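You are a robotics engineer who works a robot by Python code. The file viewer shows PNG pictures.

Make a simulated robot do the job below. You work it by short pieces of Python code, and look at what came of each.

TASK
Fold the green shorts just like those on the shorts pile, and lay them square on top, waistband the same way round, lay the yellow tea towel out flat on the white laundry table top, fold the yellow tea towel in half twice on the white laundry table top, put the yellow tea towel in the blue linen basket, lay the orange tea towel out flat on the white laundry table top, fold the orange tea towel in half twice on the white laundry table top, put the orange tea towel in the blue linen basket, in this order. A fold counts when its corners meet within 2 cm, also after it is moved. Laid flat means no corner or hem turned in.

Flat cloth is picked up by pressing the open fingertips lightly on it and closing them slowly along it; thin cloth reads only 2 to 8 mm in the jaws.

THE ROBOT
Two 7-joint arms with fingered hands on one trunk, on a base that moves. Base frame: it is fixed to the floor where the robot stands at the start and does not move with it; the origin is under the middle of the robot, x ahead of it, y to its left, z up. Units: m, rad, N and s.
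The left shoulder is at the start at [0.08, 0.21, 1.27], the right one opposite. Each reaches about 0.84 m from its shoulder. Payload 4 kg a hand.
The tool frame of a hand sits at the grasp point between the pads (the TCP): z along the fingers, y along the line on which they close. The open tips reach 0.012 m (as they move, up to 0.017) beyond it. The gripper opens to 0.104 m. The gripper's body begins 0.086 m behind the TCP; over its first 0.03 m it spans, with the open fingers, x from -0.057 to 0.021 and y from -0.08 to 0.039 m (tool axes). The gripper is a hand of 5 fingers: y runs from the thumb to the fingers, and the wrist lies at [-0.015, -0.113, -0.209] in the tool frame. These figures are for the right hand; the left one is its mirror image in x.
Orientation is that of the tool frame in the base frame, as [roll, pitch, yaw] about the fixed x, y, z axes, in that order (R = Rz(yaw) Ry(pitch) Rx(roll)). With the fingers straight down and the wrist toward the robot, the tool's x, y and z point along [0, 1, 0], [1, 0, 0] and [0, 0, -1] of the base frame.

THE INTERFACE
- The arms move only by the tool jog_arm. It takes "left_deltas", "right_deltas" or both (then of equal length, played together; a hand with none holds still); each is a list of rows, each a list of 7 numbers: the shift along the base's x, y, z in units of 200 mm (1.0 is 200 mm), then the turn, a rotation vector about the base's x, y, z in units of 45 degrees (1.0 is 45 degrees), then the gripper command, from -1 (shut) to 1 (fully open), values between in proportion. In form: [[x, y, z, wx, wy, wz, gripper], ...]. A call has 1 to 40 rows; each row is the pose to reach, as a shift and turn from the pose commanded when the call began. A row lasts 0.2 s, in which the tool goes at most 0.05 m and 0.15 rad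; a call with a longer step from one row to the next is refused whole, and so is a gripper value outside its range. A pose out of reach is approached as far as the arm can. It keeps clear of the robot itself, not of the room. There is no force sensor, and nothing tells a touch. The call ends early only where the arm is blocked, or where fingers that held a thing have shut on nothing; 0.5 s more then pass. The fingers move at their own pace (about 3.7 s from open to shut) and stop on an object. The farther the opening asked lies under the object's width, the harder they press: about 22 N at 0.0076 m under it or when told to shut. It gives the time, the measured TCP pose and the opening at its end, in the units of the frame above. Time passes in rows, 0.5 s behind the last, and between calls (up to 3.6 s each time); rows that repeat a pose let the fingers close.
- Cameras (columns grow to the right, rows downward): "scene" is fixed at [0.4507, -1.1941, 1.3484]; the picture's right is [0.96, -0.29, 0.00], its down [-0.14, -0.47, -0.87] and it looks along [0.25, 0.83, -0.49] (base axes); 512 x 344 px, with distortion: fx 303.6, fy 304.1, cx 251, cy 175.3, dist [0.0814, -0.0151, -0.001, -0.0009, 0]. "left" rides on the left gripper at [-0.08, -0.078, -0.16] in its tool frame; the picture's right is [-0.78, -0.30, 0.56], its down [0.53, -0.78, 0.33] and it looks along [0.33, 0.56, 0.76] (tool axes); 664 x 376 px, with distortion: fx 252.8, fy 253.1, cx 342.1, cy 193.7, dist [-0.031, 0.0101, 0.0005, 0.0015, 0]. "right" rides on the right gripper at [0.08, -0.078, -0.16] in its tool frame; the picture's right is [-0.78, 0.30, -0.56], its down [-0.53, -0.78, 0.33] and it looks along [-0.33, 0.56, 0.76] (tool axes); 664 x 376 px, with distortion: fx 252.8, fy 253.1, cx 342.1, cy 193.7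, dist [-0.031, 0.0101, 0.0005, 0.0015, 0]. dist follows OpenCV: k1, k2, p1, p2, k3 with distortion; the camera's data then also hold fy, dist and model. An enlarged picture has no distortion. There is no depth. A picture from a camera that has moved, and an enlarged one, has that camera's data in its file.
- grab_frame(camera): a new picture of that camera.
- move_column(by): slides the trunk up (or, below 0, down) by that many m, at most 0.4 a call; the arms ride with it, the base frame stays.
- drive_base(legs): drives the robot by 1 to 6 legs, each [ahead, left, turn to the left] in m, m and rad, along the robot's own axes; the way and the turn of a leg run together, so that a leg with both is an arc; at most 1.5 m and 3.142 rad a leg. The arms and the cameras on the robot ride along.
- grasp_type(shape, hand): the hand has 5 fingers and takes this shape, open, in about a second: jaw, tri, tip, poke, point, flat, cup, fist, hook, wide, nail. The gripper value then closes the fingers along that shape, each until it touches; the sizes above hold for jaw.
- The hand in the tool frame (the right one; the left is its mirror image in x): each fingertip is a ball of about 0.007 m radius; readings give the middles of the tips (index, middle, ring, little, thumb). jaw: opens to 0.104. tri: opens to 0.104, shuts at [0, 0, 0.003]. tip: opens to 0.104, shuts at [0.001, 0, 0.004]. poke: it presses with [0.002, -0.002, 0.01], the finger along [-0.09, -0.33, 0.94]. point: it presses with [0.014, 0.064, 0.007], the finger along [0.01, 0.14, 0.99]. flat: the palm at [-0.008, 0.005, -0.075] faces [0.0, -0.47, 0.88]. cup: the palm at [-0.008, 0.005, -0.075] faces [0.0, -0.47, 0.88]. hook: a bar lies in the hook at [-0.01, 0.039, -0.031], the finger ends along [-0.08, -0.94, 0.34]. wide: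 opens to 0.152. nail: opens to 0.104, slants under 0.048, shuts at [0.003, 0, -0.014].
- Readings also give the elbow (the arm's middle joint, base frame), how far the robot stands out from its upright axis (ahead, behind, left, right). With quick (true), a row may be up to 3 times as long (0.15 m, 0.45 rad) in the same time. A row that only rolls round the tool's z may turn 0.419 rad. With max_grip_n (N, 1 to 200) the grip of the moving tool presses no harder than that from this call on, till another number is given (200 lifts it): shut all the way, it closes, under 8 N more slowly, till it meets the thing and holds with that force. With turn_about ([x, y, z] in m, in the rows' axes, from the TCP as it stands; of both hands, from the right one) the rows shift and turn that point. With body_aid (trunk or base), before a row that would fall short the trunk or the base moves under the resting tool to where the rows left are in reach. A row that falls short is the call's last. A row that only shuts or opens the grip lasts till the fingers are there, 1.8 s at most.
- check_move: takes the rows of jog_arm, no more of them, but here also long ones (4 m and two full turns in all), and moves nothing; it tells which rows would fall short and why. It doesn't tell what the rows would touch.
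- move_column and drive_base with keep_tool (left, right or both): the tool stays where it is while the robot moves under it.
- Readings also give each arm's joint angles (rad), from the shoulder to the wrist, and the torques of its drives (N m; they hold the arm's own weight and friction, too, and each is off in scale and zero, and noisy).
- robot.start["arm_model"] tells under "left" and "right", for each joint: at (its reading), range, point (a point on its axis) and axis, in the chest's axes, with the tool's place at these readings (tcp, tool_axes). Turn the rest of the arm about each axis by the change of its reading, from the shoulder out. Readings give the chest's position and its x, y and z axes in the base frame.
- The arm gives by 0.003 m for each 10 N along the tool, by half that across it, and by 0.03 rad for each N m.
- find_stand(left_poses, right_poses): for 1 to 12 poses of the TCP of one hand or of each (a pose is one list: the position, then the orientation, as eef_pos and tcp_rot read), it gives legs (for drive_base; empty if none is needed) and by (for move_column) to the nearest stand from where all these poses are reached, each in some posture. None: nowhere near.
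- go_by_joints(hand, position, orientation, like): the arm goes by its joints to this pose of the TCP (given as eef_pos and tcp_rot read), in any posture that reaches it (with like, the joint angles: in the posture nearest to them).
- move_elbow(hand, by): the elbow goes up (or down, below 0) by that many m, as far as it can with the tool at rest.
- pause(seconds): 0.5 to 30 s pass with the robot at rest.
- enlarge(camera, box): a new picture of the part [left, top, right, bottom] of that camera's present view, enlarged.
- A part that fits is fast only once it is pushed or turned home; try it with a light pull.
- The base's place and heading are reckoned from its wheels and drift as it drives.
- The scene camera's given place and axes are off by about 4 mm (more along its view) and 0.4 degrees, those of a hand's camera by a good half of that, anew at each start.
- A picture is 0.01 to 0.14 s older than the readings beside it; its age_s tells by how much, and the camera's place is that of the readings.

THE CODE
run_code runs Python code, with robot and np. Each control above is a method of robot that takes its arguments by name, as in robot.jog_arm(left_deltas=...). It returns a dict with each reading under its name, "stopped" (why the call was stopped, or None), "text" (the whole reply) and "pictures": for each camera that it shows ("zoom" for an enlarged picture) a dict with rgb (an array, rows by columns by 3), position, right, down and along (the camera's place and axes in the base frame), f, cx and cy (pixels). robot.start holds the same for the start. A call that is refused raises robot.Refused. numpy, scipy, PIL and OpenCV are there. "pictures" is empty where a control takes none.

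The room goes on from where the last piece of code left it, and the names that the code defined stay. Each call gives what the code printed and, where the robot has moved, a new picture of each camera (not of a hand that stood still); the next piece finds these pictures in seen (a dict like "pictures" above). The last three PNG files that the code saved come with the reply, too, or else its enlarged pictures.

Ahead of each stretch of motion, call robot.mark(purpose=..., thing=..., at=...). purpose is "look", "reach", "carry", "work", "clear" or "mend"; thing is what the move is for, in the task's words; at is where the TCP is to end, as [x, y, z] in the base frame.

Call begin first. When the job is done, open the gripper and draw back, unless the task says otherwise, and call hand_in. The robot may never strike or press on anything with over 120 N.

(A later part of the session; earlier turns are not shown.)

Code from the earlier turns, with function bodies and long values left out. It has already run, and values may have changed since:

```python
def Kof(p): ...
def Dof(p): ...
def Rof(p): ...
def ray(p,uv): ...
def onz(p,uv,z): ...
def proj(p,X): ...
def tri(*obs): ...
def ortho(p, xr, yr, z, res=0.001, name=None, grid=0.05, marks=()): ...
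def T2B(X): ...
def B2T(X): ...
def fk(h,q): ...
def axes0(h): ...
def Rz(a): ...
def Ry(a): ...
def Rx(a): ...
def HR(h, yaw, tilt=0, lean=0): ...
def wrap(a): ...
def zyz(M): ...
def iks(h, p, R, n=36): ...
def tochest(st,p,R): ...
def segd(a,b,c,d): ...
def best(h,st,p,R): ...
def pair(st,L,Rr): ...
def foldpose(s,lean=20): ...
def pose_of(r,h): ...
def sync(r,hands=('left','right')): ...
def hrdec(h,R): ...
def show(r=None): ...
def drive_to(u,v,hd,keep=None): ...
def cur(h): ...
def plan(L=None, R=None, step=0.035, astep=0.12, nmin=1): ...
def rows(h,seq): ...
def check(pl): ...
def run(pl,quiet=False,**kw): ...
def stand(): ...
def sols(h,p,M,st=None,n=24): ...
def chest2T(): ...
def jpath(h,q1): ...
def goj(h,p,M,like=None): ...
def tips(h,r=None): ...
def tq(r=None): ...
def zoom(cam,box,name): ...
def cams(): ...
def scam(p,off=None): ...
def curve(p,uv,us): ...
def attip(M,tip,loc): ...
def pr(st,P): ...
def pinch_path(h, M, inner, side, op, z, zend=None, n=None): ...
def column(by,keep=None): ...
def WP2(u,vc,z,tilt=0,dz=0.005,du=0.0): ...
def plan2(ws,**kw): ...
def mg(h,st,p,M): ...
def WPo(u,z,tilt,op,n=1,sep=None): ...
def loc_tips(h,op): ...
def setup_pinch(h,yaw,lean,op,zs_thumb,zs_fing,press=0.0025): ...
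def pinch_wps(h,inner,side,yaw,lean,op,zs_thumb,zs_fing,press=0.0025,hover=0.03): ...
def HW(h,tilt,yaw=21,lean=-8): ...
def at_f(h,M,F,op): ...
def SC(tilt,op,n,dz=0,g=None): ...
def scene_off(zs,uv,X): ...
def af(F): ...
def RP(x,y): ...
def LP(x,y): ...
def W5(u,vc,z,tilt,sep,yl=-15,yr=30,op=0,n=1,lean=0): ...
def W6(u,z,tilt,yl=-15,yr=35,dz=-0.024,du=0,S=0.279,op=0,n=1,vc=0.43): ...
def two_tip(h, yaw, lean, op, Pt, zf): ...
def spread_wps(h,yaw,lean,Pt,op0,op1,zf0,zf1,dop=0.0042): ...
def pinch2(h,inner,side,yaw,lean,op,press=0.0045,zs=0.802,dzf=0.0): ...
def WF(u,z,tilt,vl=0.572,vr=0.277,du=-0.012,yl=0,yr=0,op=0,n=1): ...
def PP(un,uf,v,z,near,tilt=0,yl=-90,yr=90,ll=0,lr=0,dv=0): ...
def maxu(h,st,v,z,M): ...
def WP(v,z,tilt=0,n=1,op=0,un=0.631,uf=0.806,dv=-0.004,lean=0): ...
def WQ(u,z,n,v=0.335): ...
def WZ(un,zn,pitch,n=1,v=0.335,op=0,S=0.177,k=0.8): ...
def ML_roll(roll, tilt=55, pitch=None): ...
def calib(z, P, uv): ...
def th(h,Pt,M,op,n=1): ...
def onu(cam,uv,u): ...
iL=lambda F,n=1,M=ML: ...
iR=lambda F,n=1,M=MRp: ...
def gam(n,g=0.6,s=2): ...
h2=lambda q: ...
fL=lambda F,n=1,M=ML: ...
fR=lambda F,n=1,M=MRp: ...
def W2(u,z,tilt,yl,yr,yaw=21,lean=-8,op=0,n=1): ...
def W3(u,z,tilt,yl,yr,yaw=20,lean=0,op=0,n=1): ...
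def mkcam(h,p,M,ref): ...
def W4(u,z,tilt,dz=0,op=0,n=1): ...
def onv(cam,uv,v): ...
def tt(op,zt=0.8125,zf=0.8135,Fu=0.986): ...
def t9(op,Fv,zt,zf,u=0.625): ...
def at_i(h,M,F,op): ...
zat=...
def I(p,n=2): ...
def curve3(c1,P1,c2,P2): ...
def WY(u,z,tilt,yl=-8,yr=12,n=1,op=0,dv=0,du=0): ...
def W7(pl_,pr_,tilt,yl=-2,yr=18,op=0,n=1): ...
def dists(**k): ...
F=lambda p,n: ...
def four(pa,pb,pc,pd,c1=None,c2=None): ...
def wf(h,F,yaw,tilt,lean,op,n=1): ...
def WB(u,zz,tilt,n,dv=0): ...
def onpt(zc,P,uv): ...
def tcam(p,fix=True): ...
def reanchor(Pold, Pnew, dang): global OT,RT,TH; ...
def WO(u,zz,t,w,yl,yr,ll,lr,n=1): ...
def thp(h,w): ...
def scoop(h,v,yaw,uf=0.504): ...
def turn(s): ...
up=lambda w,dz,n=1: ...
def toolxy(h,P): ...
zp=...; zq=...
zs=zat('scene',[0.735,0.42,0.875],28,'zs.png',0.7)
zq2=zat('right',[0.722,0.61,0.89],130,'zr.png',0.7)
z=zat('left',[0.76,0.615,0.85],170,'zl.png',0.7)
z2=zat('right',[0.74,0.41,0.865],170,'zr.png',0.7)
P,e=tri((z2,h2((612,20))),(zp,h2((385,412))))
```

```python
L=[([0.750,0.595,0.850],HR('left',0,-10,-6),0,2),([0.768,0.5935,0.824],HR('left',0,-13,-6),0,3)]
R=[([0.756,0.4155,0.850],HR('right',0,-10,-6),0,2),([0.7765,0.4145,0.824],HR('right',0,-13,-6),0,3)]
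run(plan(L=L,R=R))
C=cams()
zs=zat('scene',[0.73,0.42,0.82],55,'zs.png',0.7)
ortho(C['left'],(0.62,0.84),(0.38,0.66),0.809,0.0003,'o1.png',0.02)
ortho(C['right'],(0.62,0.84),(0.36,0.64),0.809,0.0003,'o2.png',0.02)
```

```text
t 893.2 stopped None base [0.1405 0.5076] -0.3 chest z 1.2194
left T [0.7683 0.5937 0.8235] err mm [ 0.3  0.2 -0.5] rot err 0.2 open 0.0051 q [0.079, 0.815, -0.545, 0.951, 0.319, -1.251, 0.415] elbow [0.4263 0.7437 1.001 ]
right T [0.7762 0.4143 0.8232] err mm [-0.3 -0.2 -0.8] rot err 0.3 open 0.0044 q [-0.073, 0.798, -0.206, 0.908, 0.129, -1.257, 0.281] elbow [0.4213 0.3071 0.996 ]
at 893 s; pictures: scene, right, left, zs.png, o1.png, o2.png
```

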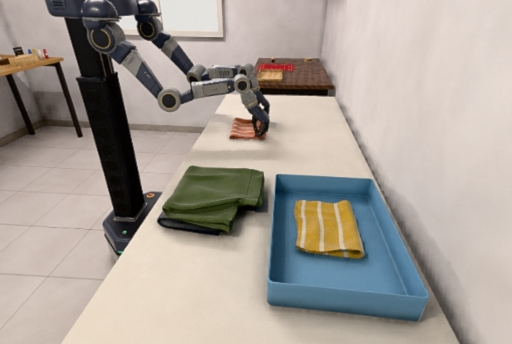

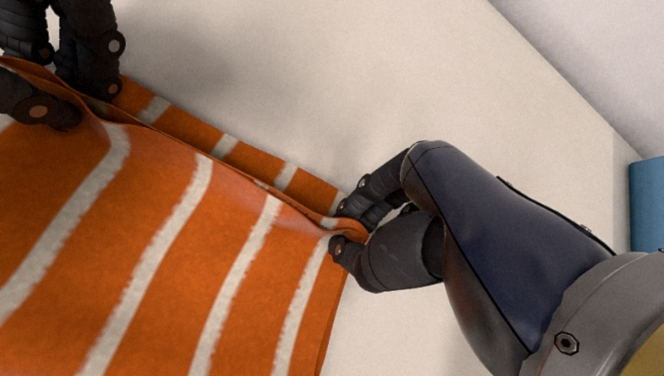

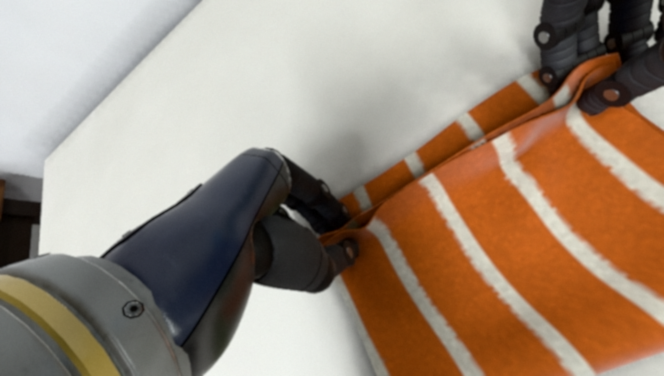

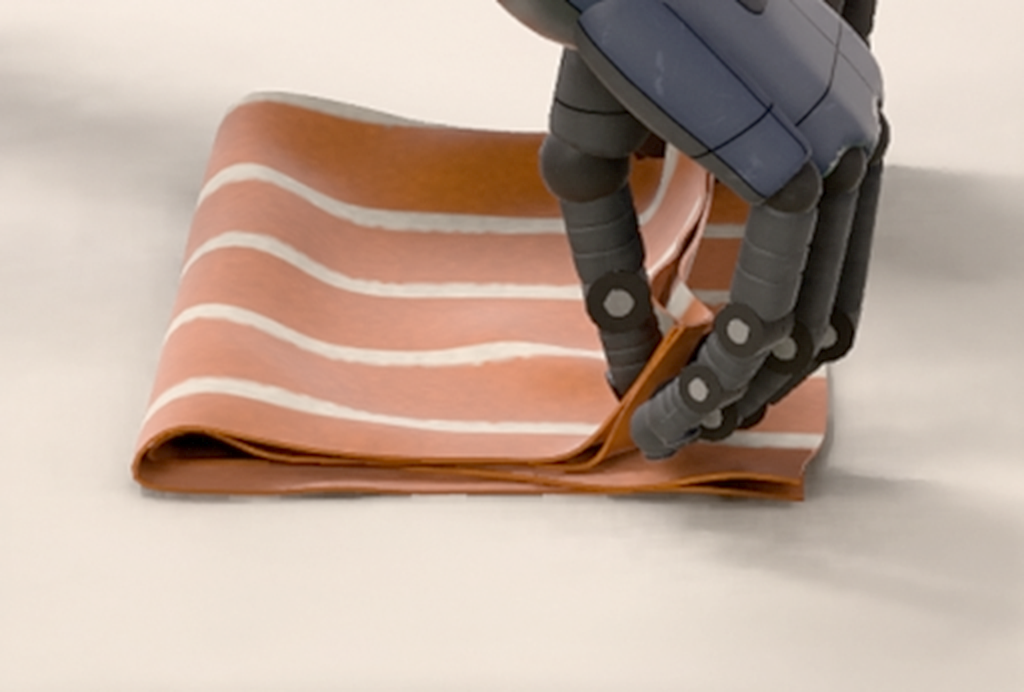

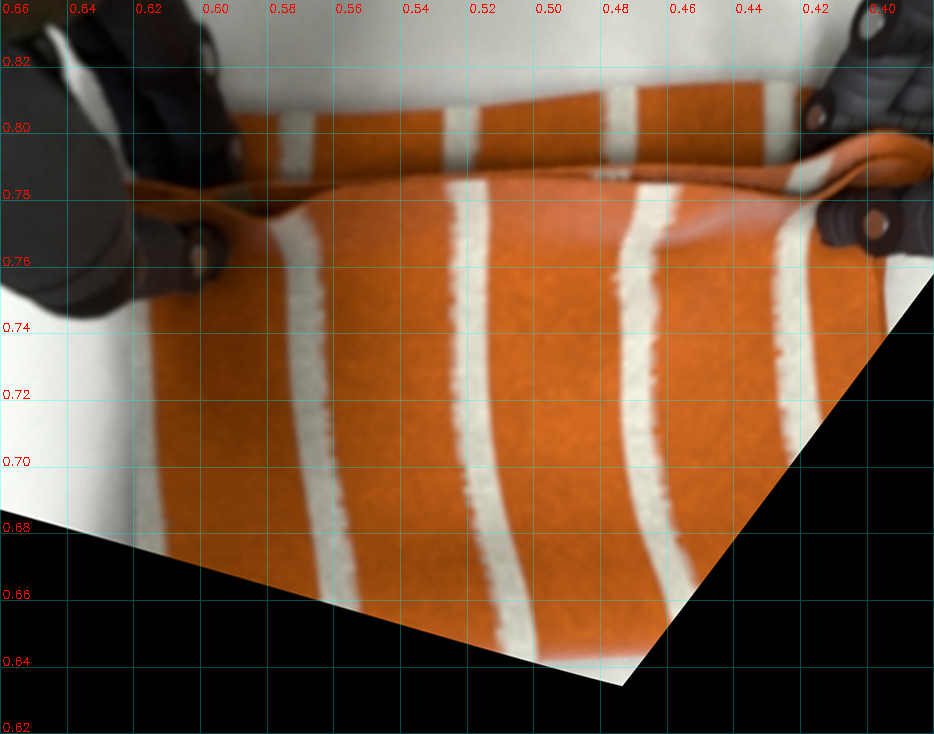

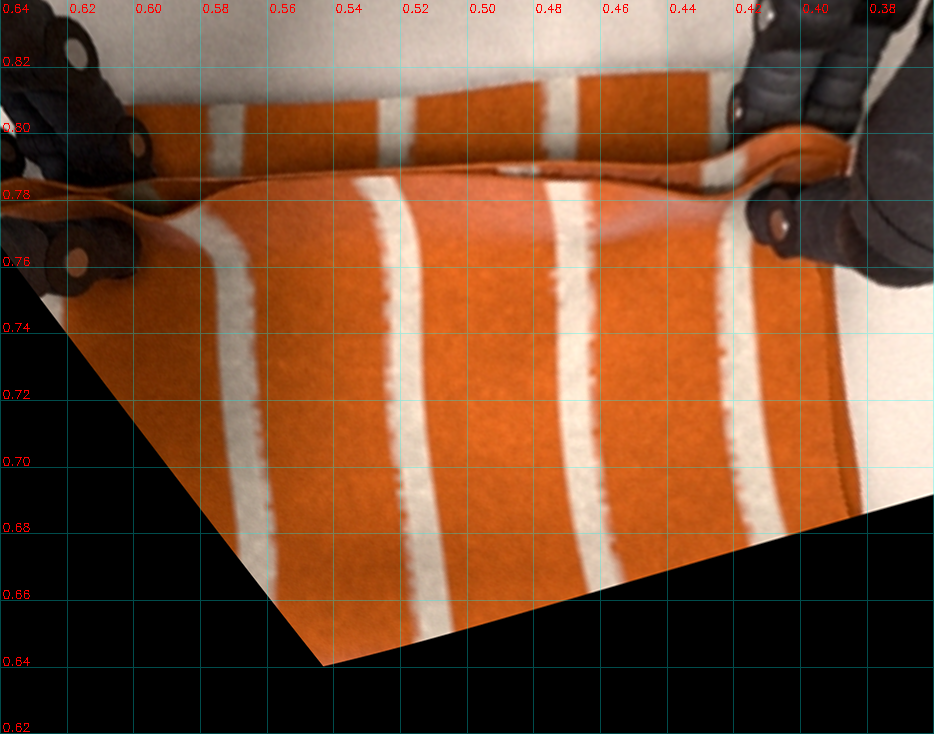

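```python
def W2o(u,zz,t,n,du=-0.009,dz=0): return (([u+du,0.5935,zz+dz],HR('left',0,t,-6),0,n),([u,0.4145,zz],HR('right',0,t,-6),0,n))
W=[W2o(0.762,0.87,-6,2),W2o(0.732,0.92,4,2),W2o(0.698,0.958,12,3,-0.006,-0.002)]
robot.mark(purpose='mend',thing='orange tea towel',at=T2B([0.79,0.4145,0.824]).tolist())
run(plan(L=[x[0] for x in W],R=[x[1] for x in W]))
C=cams()
zs=zat('scene',[0.72,0.42,0.87],75,'zs.png',0.7)
ortho(C['left'],(0.7,0.86),(0.37,0.65),0.807,0.0003,'o1.png',0.02)
ortho(C['right'],(0.7,0.86),(0.37,0.65),0.807,0.0003,'o2.png',0.02)
```

```text
t 895.2 stopped None base [0.1404 0.5075] -0.3 chest z 1.2193
left T [0.6922 0.5931 0.9561] err mm [ 0.2 -0.4  0.1] rot err 0.2 open 0.0051 q [0.25, 0.489, -0.656, 1.817, 0.012, -1.388, 0.508] elbow [0.3419 0.7601 0.947 ]
right T [0.6974 0.414  0.9576] err mm [-0.6 -0.5 -0.4] rot err 0.3 open 0.0044 q [-0.037, 0.436, -0.258, 1.803, -0.047, -1.377, 0.333] elbow [0.3297 0.296  0.939 ]
at 896 s; pictures: scene, right, left, zs.png, o1.png, o2.png
```

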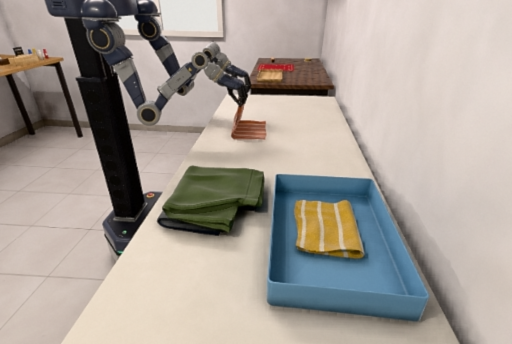

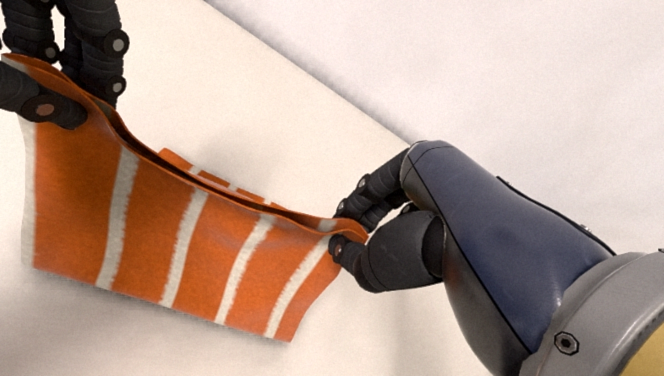

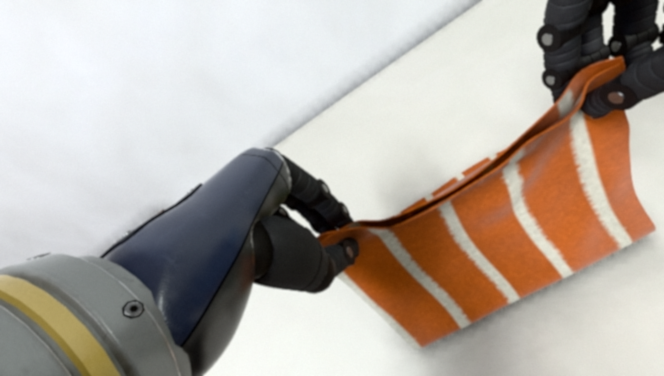

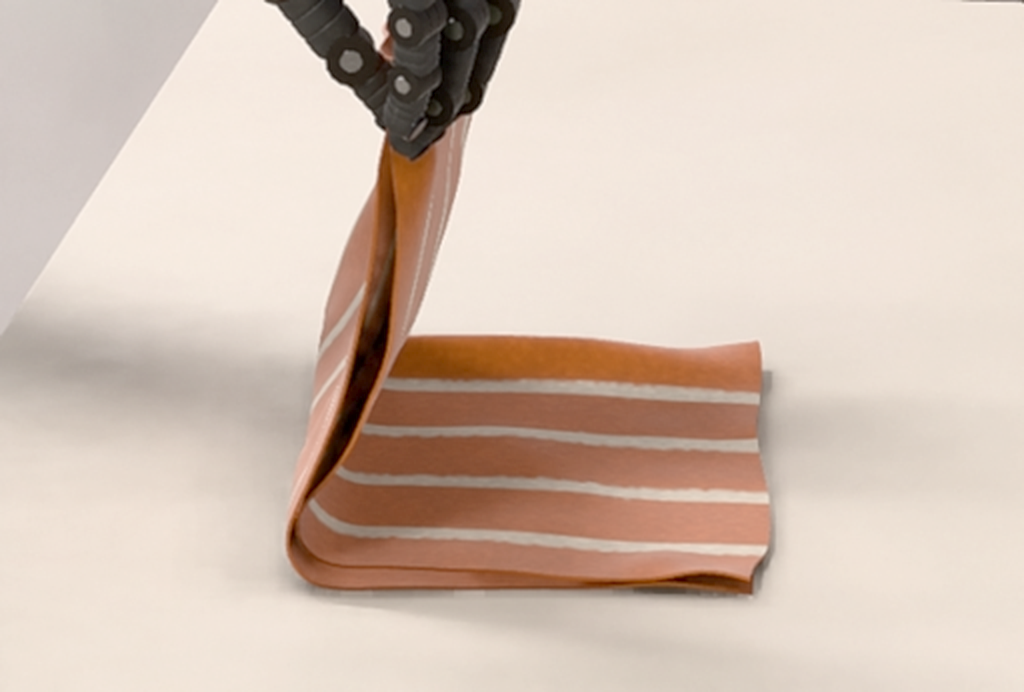

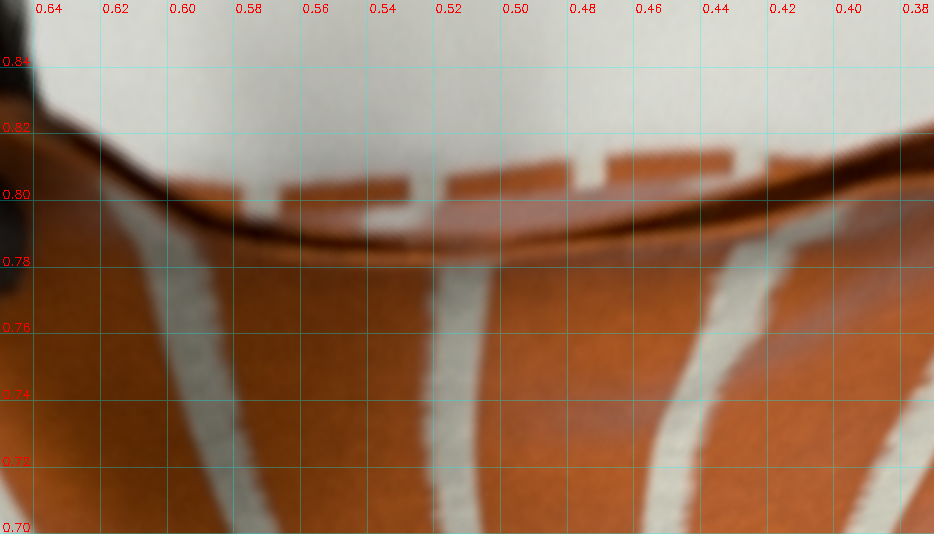

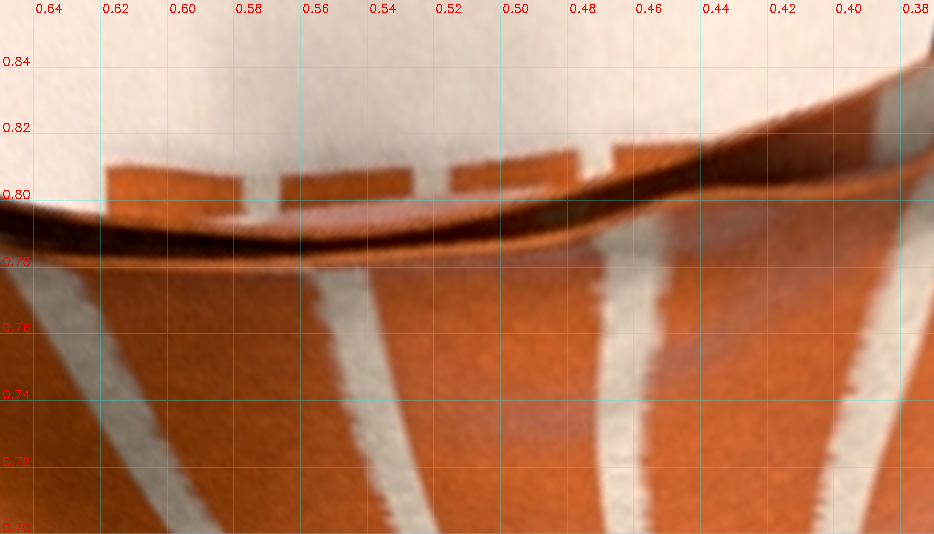

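```python
W=[W2o(0.745,0.922,2,3,-0.010),W2o(0.776,0.872,-7,3,-0.014),W2o(0.788,0.824,-13,4,-0.015)]
run(plan(L=[x[0] for x in W],R=[x[1] for x in W]))
C=cams()
zs=zat('scene',[0.74,0.42,0.82],55,'zs.png',0.7)
ortho(C['left'],(0.7,0.86),(0.37,0.65),0.807,0.0003,'o1.png',0.02)
ortho(C['right'],(0.7,0.86),(0.37,0.65),0.807,0.0003,'o2.png',0.02)
```

```text
t 898.4 stopped None base [0.1405 0.5076] -0.3 chest z 1.2188
left T [0.773  0.5932 0.824 ] err mm [ 0.  -0.3  0. ] rot err 0.3 open 0.0048 q [0.079, 0.836, -0.56, 0.923, 0.34, -1.237, 0.415] elbow [0.4308 0.7436 1.005 ]
right T [0.7879 0.4145 0.8238] err mm [-0.1  0.  -0.2] rot err 0.2 open 0.0044 q [-0.084, 0.846, -0.19, 0.827, 0.131, -1.23, 0.267] elbow [0.4308 0.3104 1.005 ]
at 898 s; pictures: scene, right, left, zs.png, o1.png, o2.png
```

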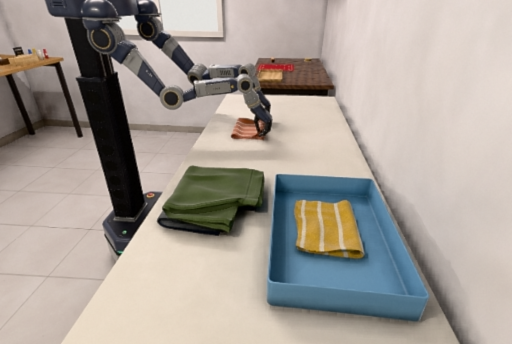

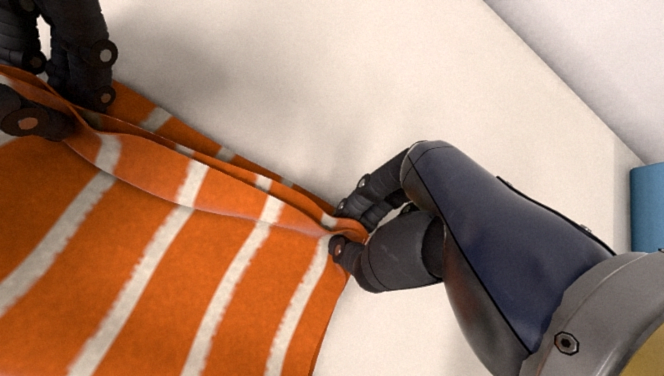

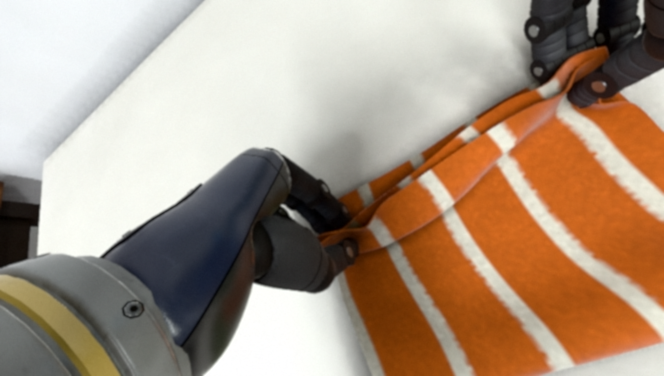

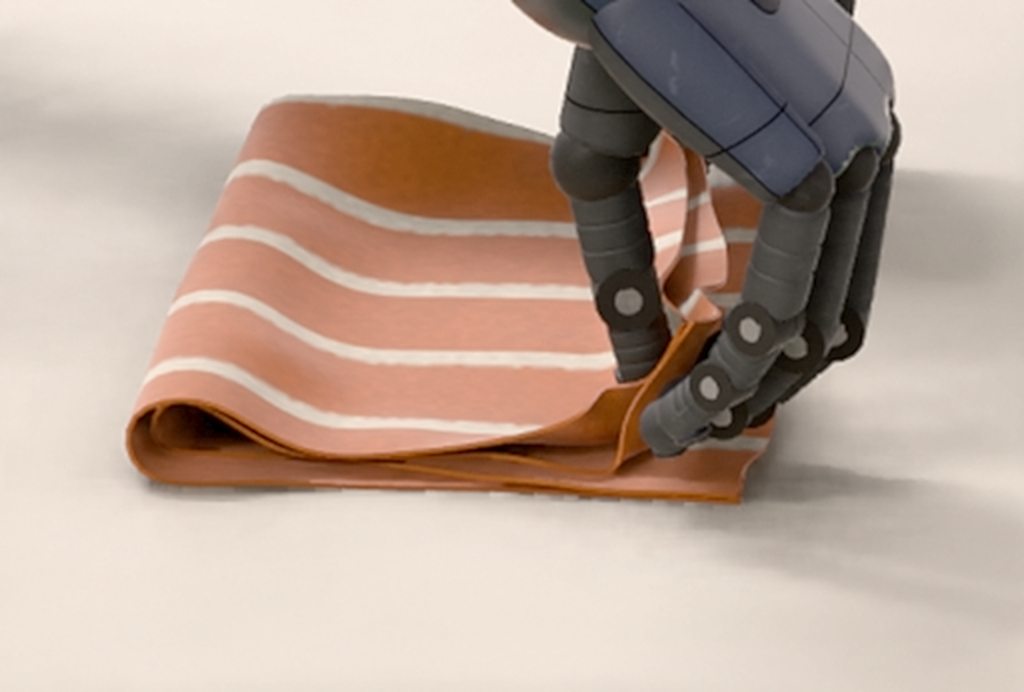

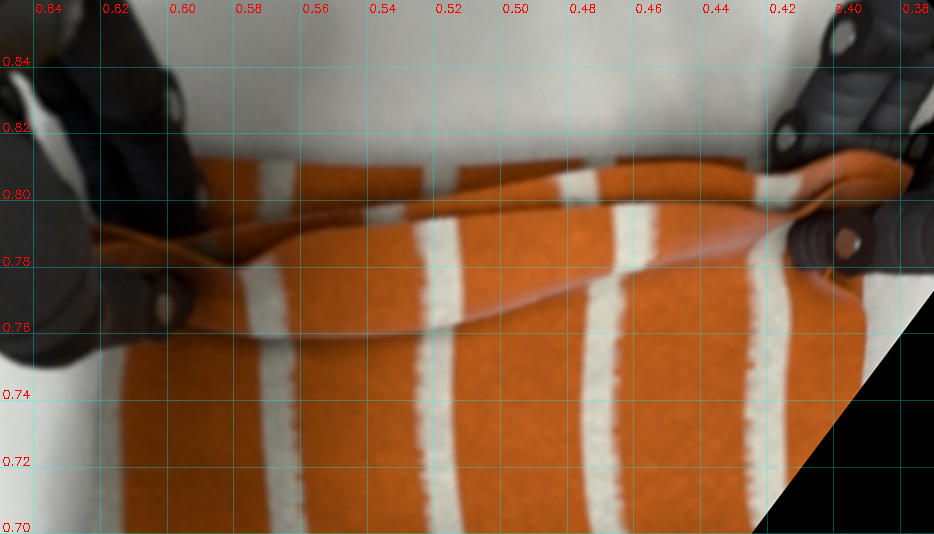

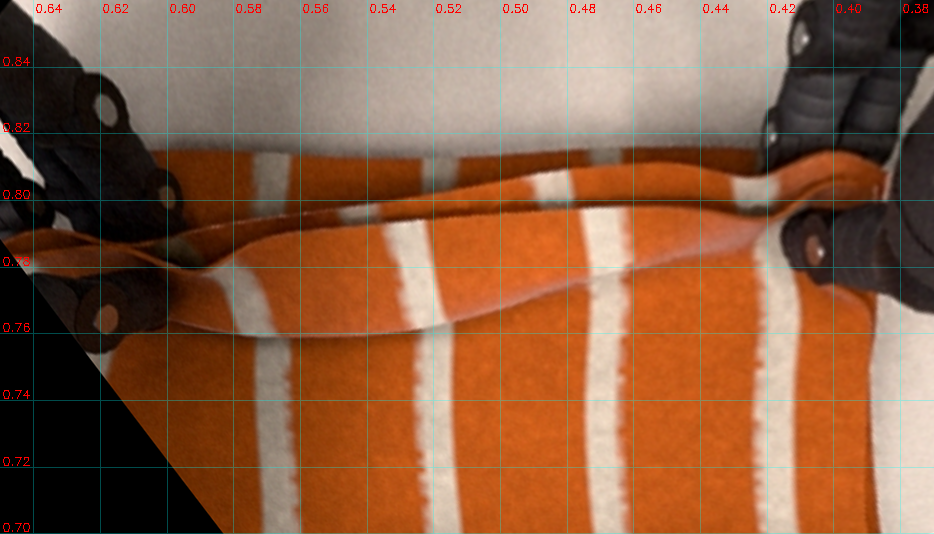

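```python
L=[([0.789,0.5935,0.824],HR('left',0,-13,-6),0,3)]; R=[([0.794,0.4155,0.824],HR('right',0,-13,-6),0,3)]
run(plan(L=L,R=R))
C=cams()
zs=zat('scene',[0.745,0.42,0.82],55,'zs.png',0.7)
ortho(C['left'],(0.7,0.86),(0.37,0.65),0.807,0.0003,'o1.png',0.02)
ortho(C['right'],(0.7,0.86),(0.37,0.65),0.807,0.0003,'o2.png',0.02)
```

```text
t 900.1 stopped None base [0.1405 0.5076] -0.3 chest z 1.2188
left T [0.7889 0.5938 0.8242] err mm [-0.1  0.3  0.2] rot err 0.3 open 0.0048 q [0.054, 0.888, -0.546, 0.827, 0.358, -1.199, 0.394] elbow [0.4427 0.7391 1.016 ]
right T [0.7941 0.4148 0.8235] err mm [ 0.1 -0.7 -0.5] rot err 0.2 open 0.0044 q [-0.087, 0.869, -0.188, 0.785, 0.133, -1.213, 0.264] elbow [0.4358 0.3116 1.01  ]
at 900 s; pictures: scene, right, left, zs.png, o1.png, o2.png
```

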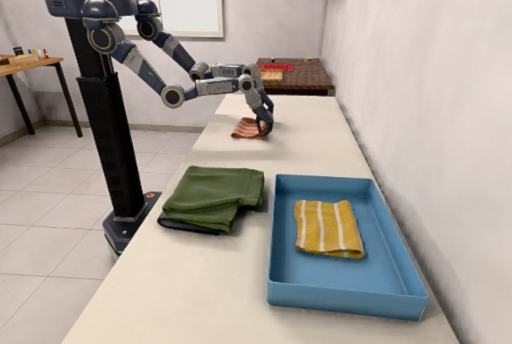

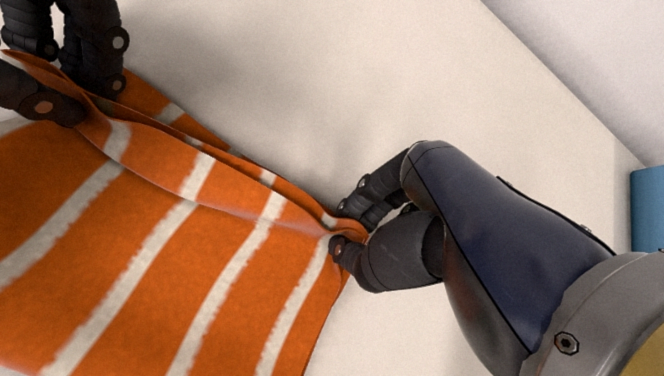

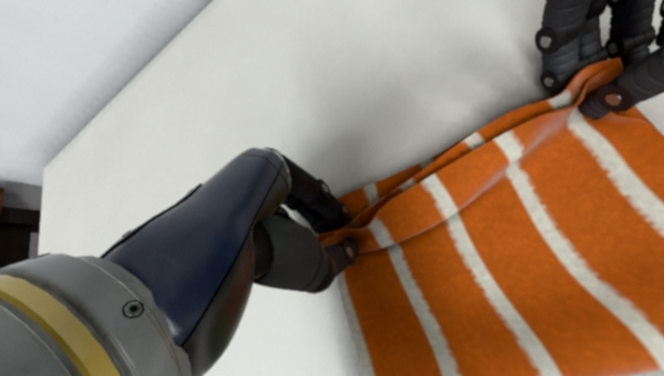

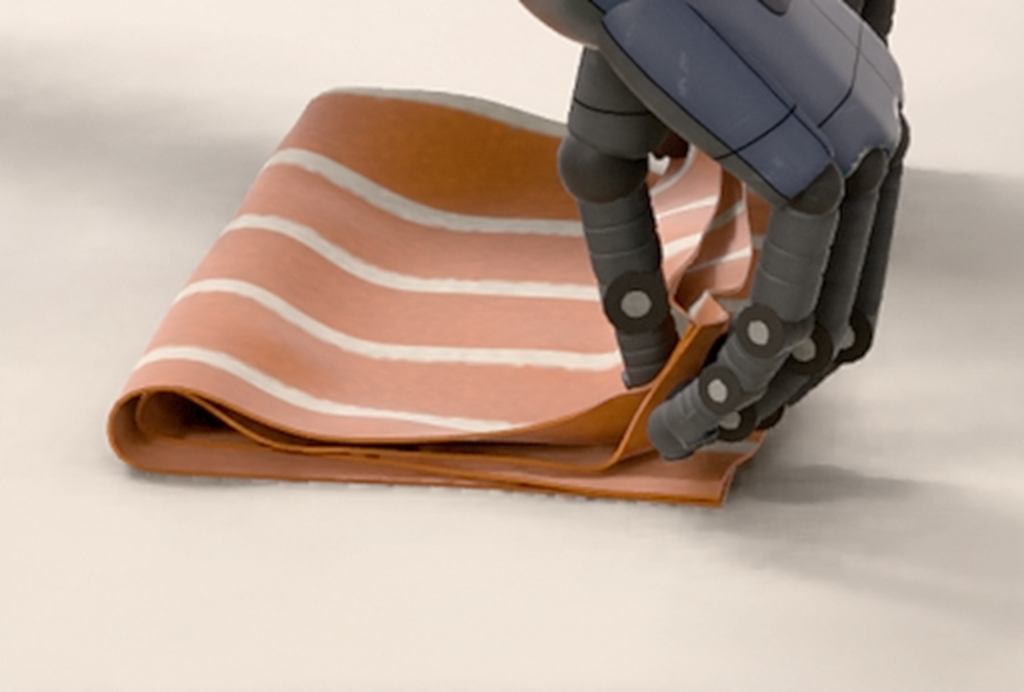

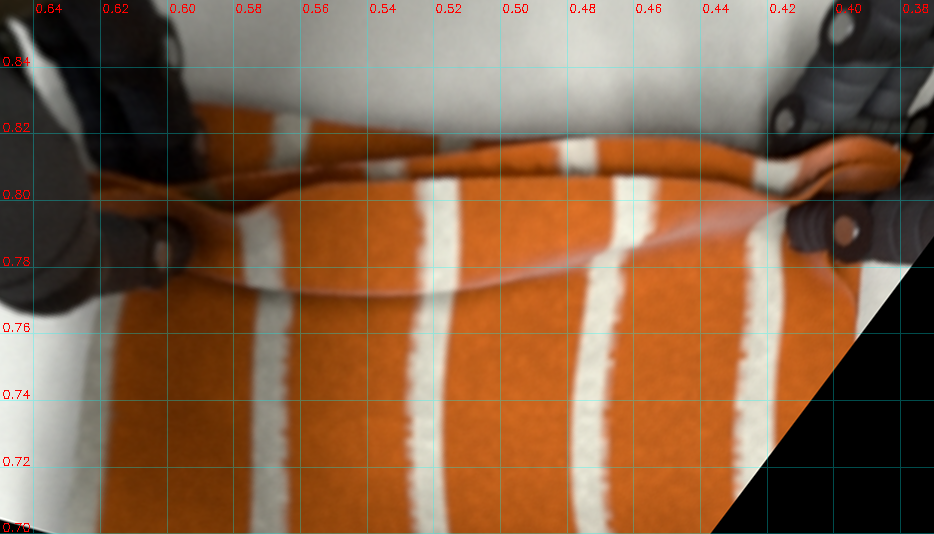

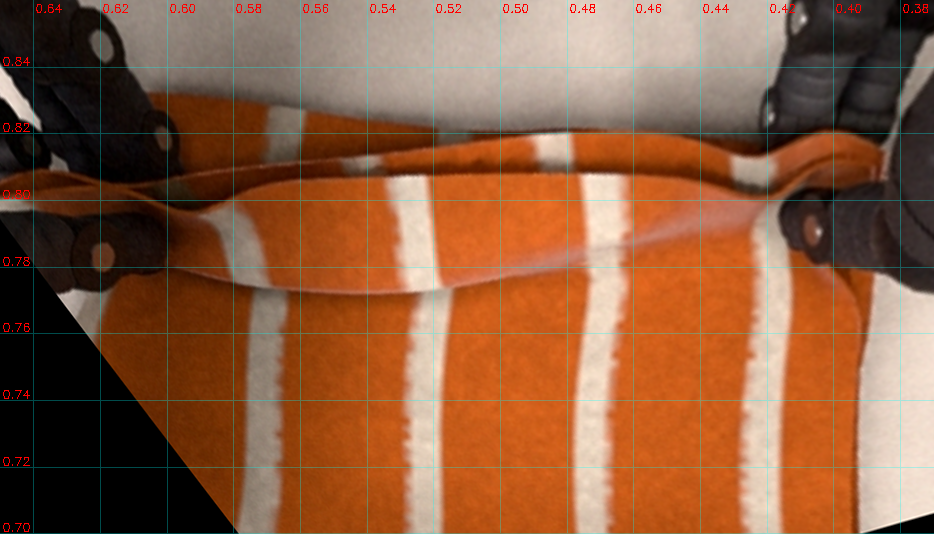

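```python
L=[([0.789,0.5935,0.834],HR('left',0,-14,-6),0,1),([0.793,0.593,0.844],HR('left',-2,-16,-6),0,2)]; R=[([0.792,0.4155,0.833],HR('right',0,-14,-6),0,1),([0.788,0.415,0.841],HR('right',-2,-16,-6),0,2)]
run(plan(L=L,R=R))
C=cams()
zs=zat('scene',[0.745,0.42,0.82],55,'zs.png',0.7)
ortho(C['left'],(0.7,0.86),(0.37,0.65),0.807,0.0003,'o1.png',0.02)
ortho(C['right'],(0.7,0.86),(0.37,0.65),0.807,0.0003,'o2.png',0.02)
```

```text
t 901.3 stopped None base [0.1405 0.5076] -0.3 chest z 1.2188
left T [0.7927 0.5926 0.8438] err mm [-0.3 -0.4 -0.2] rot err 0.2 open 0.0048 q [0.033, 0.967, -0.529, 0.761, 0.405, -1.264, 0.342] elbow [0.4578 0.7349 1.034 ]
right T [0.7879 0.4143 0.841 ] err mm [-0.1 -0.7  0. ] rot err 0.3 open 0.0044 q [-0.089, 0.897, -0.18, 0.805, 0.129, -1.307, 0.3] elbow [0.4417 0.3131 1.016 ]
at 901 s; pictures: scene, right, left, zs.png, o1.png, o2.png
```

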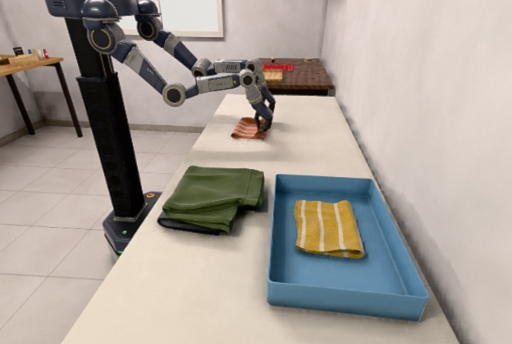

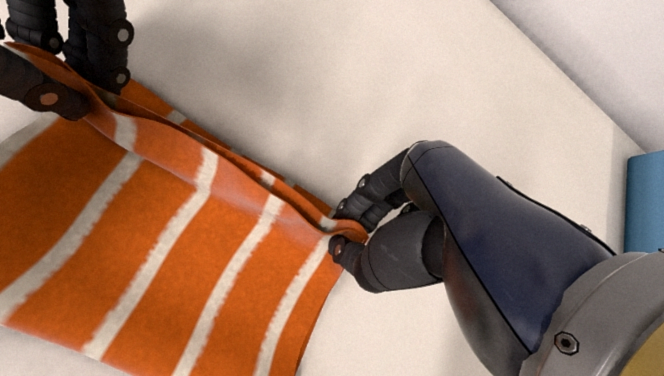

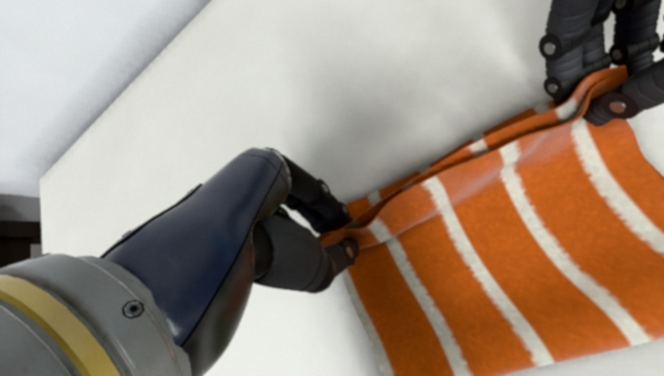

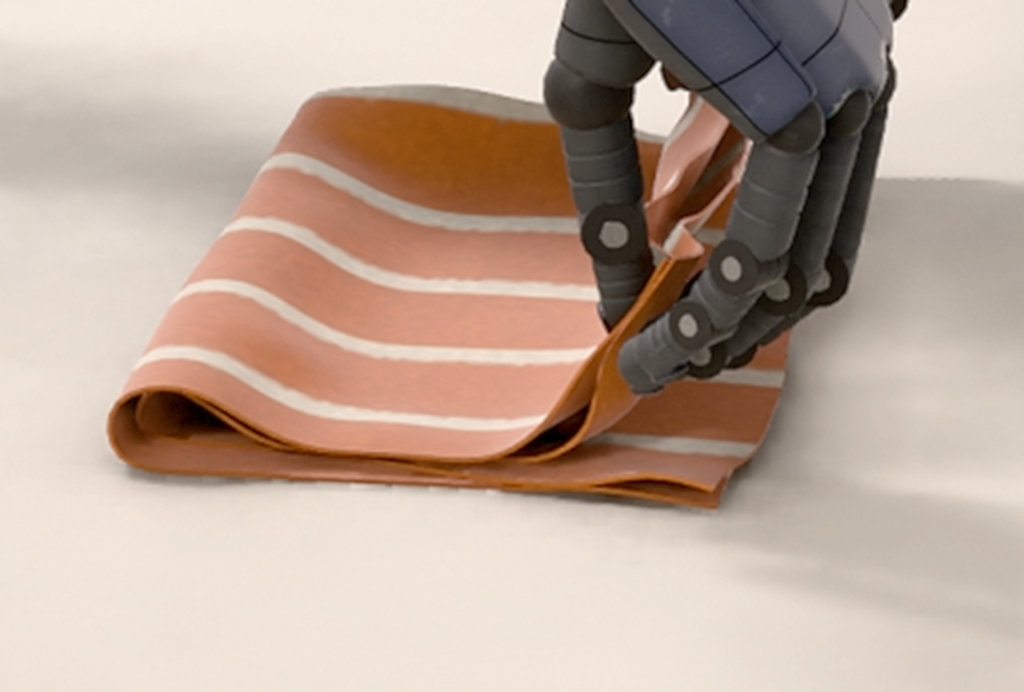

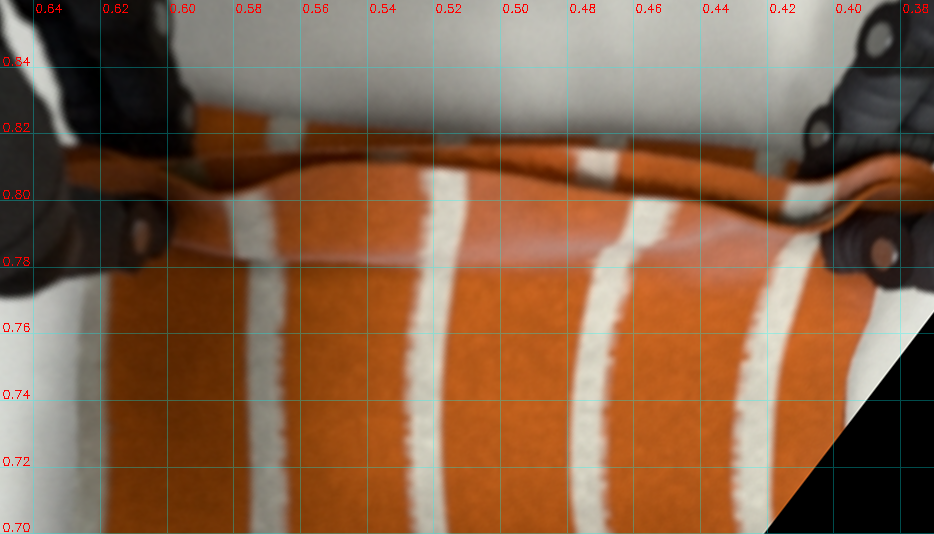

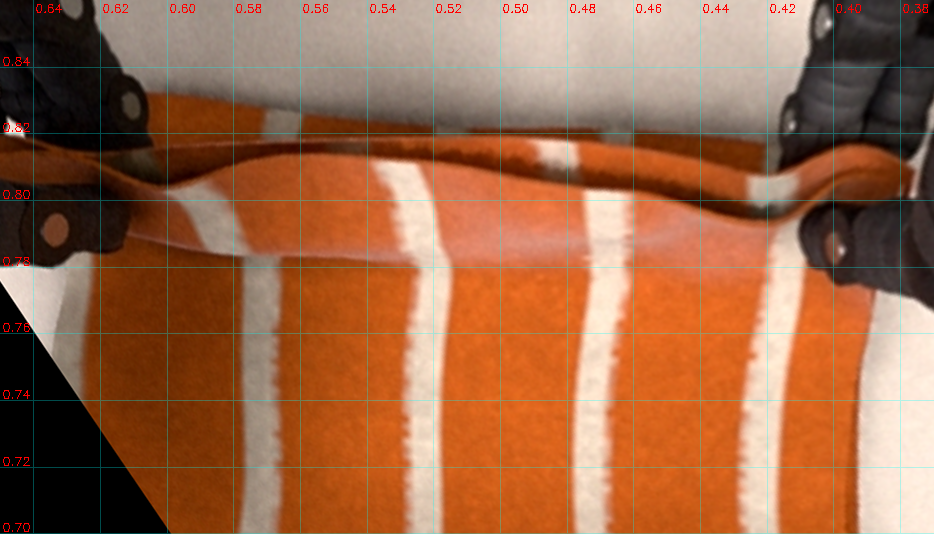

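```python
import inspect
C=cams()
show()
```

```text
t 901.3 stopped None base [0.1405 0.5076] -0.3 chest z 1.2188
left T [0.7927 0.5926 0.8438] err mm [-0.3 -0.4 -0.2] rot err 0.2 open 0.0048 q [0.033, 0.967, -0.529, 0.761, 0.405, -1.264, 0.342] elbow [0.4578 0.7349 1.034 ]
right T [0.7879 0.4143 0.841 ] err mm [-0.1 -0.7  0. ] rot err 0.3 open 0.0044 q [-0.089, 0.897, -0.18, 0.805, 0.129, -1.307, 0.3] elbow [0.4417 0.3131 1.016 ]
at 901 s; pictures: none, as the robot has not moved
```

```python
C=cams()
a=zat('left',[0.81,0.60,0.82],200,'a.png')
b=zat('right',[0.80,0.40,0.82],200,'b.png')
c=zat('scene',[0.74,0.50,0.82],90,'c.png')
```

```text
at 901 s; pictures: a.png, b.png, c.png
```

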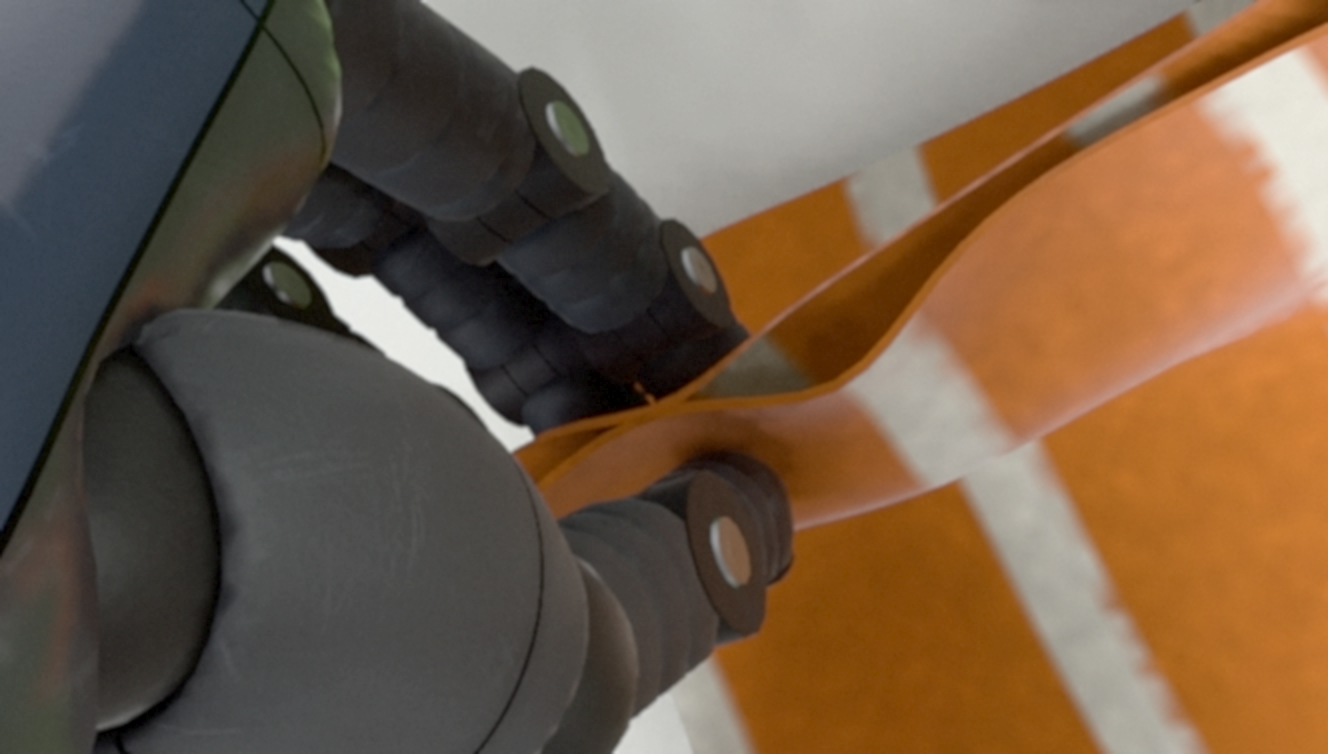

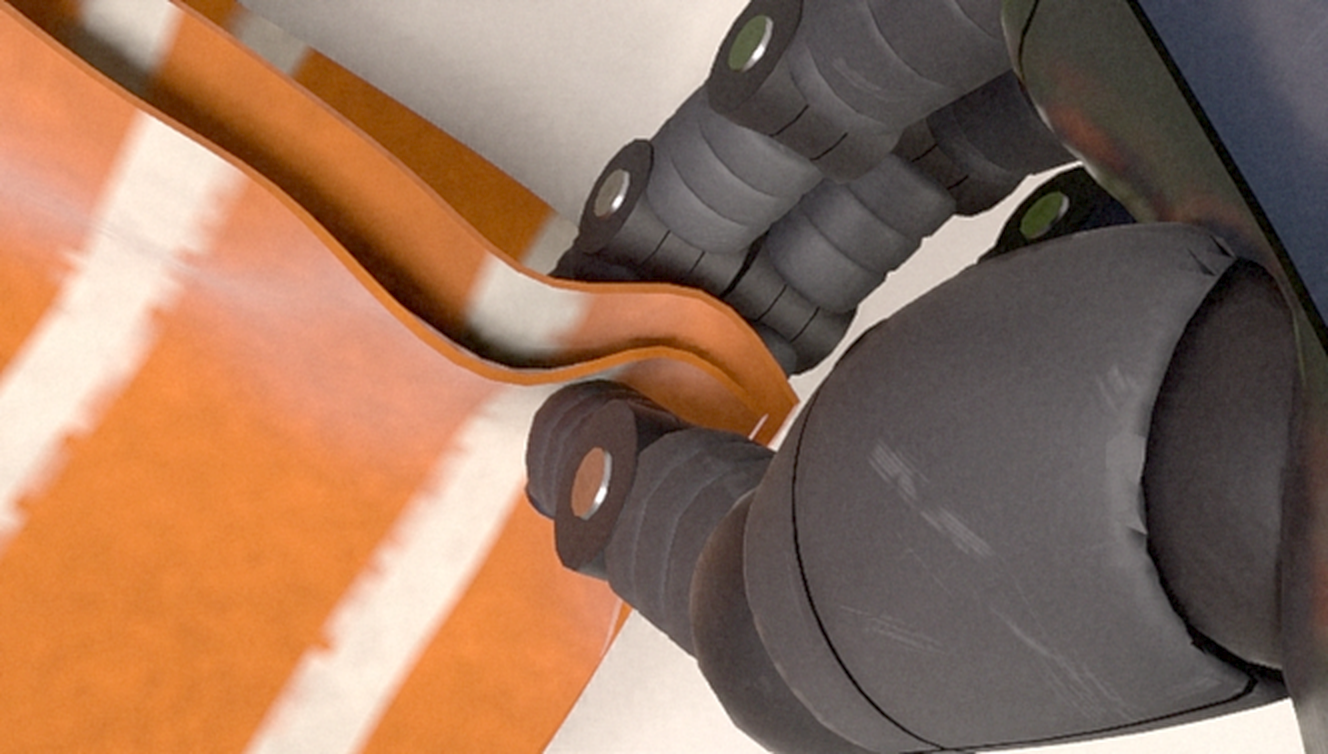

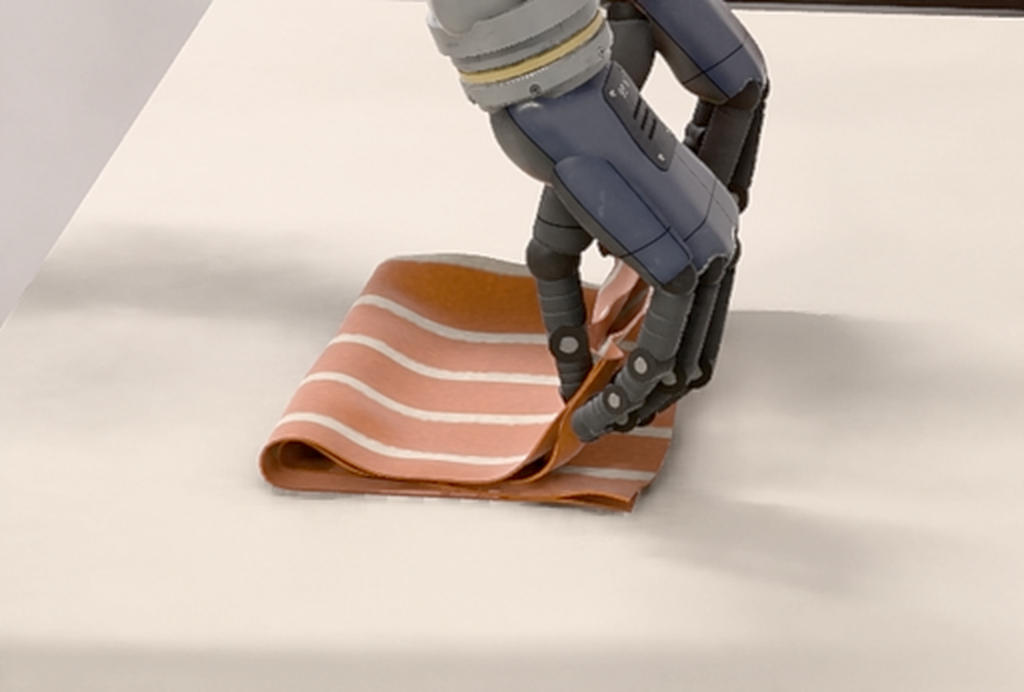

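```python
robot.mark(purpose='work',thing='orange tea towel',at=T2B([0.805,0.591,0.828]).tolist())
L=[([0.801,0.592,0.837],HR('left',-2,-16,-6),0,2),([0.805,0.591,0.828],HR('left',-2,-15,-6),0,2)]
R=[([0.791,0.414,0.835],HR('right',-2,-16,-6),0,2),([0.792,0.413,0.826],HR('right',-2,-15,-6),0,2)]
r=run(plan(L=L,R=R))
C=cams()
a=zat('left',[0.81,0.60,0.82],200,'a.png')
b=zat('right',[0.80,0.40,0.82],200,'b.png')
c=zat('scene',[0.74,0.50,0.82],90,'c.png')
print(tips('left').round(4)); print(tips('right').round(4))
```

```text
t 902.5 stopped None base [0.1405 0.5076] -0.3 chest z 1.2188
left T [0.8053 0.5912 0.828 ] err mm [0.3 0.2 0. ] rot err 0.0 open 0.0048 q [0.003, 0.993, -0.522, 0.648, 0.408, -1.175, 0.321] elbow [0.4633 0.7277 1.04  ]
right T [0.792  0.4125 0.8253] err mm [-0.  -0.5 -0.7] rot err 0.3 open 0.0044 q [-0.089, 0.892, -0.178, 0.759, 0.131, -1.246, 0.29] elbow [0.4408 0.3127 1.015 ]
[[0.8141 0.5847 0.8217]
 [0.8141 0.6022 0.822 ]
 [0.8094 0.6182 0.8244]
 [0.8142 0.6347 0.834 ]
 [0.8013 0.5904 0.8285]]
[[0.8011 0.4191 0.819 ]
 [0.7977 0.4016 0.8189]
 [0.7941 0.3841 0.8211]
 [0.798  0.369  0.8308]
 [0.7873 0.4132 0.8254]]
at 903 s; pictures: scene, right, left, a.png, b.png, c.png
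```

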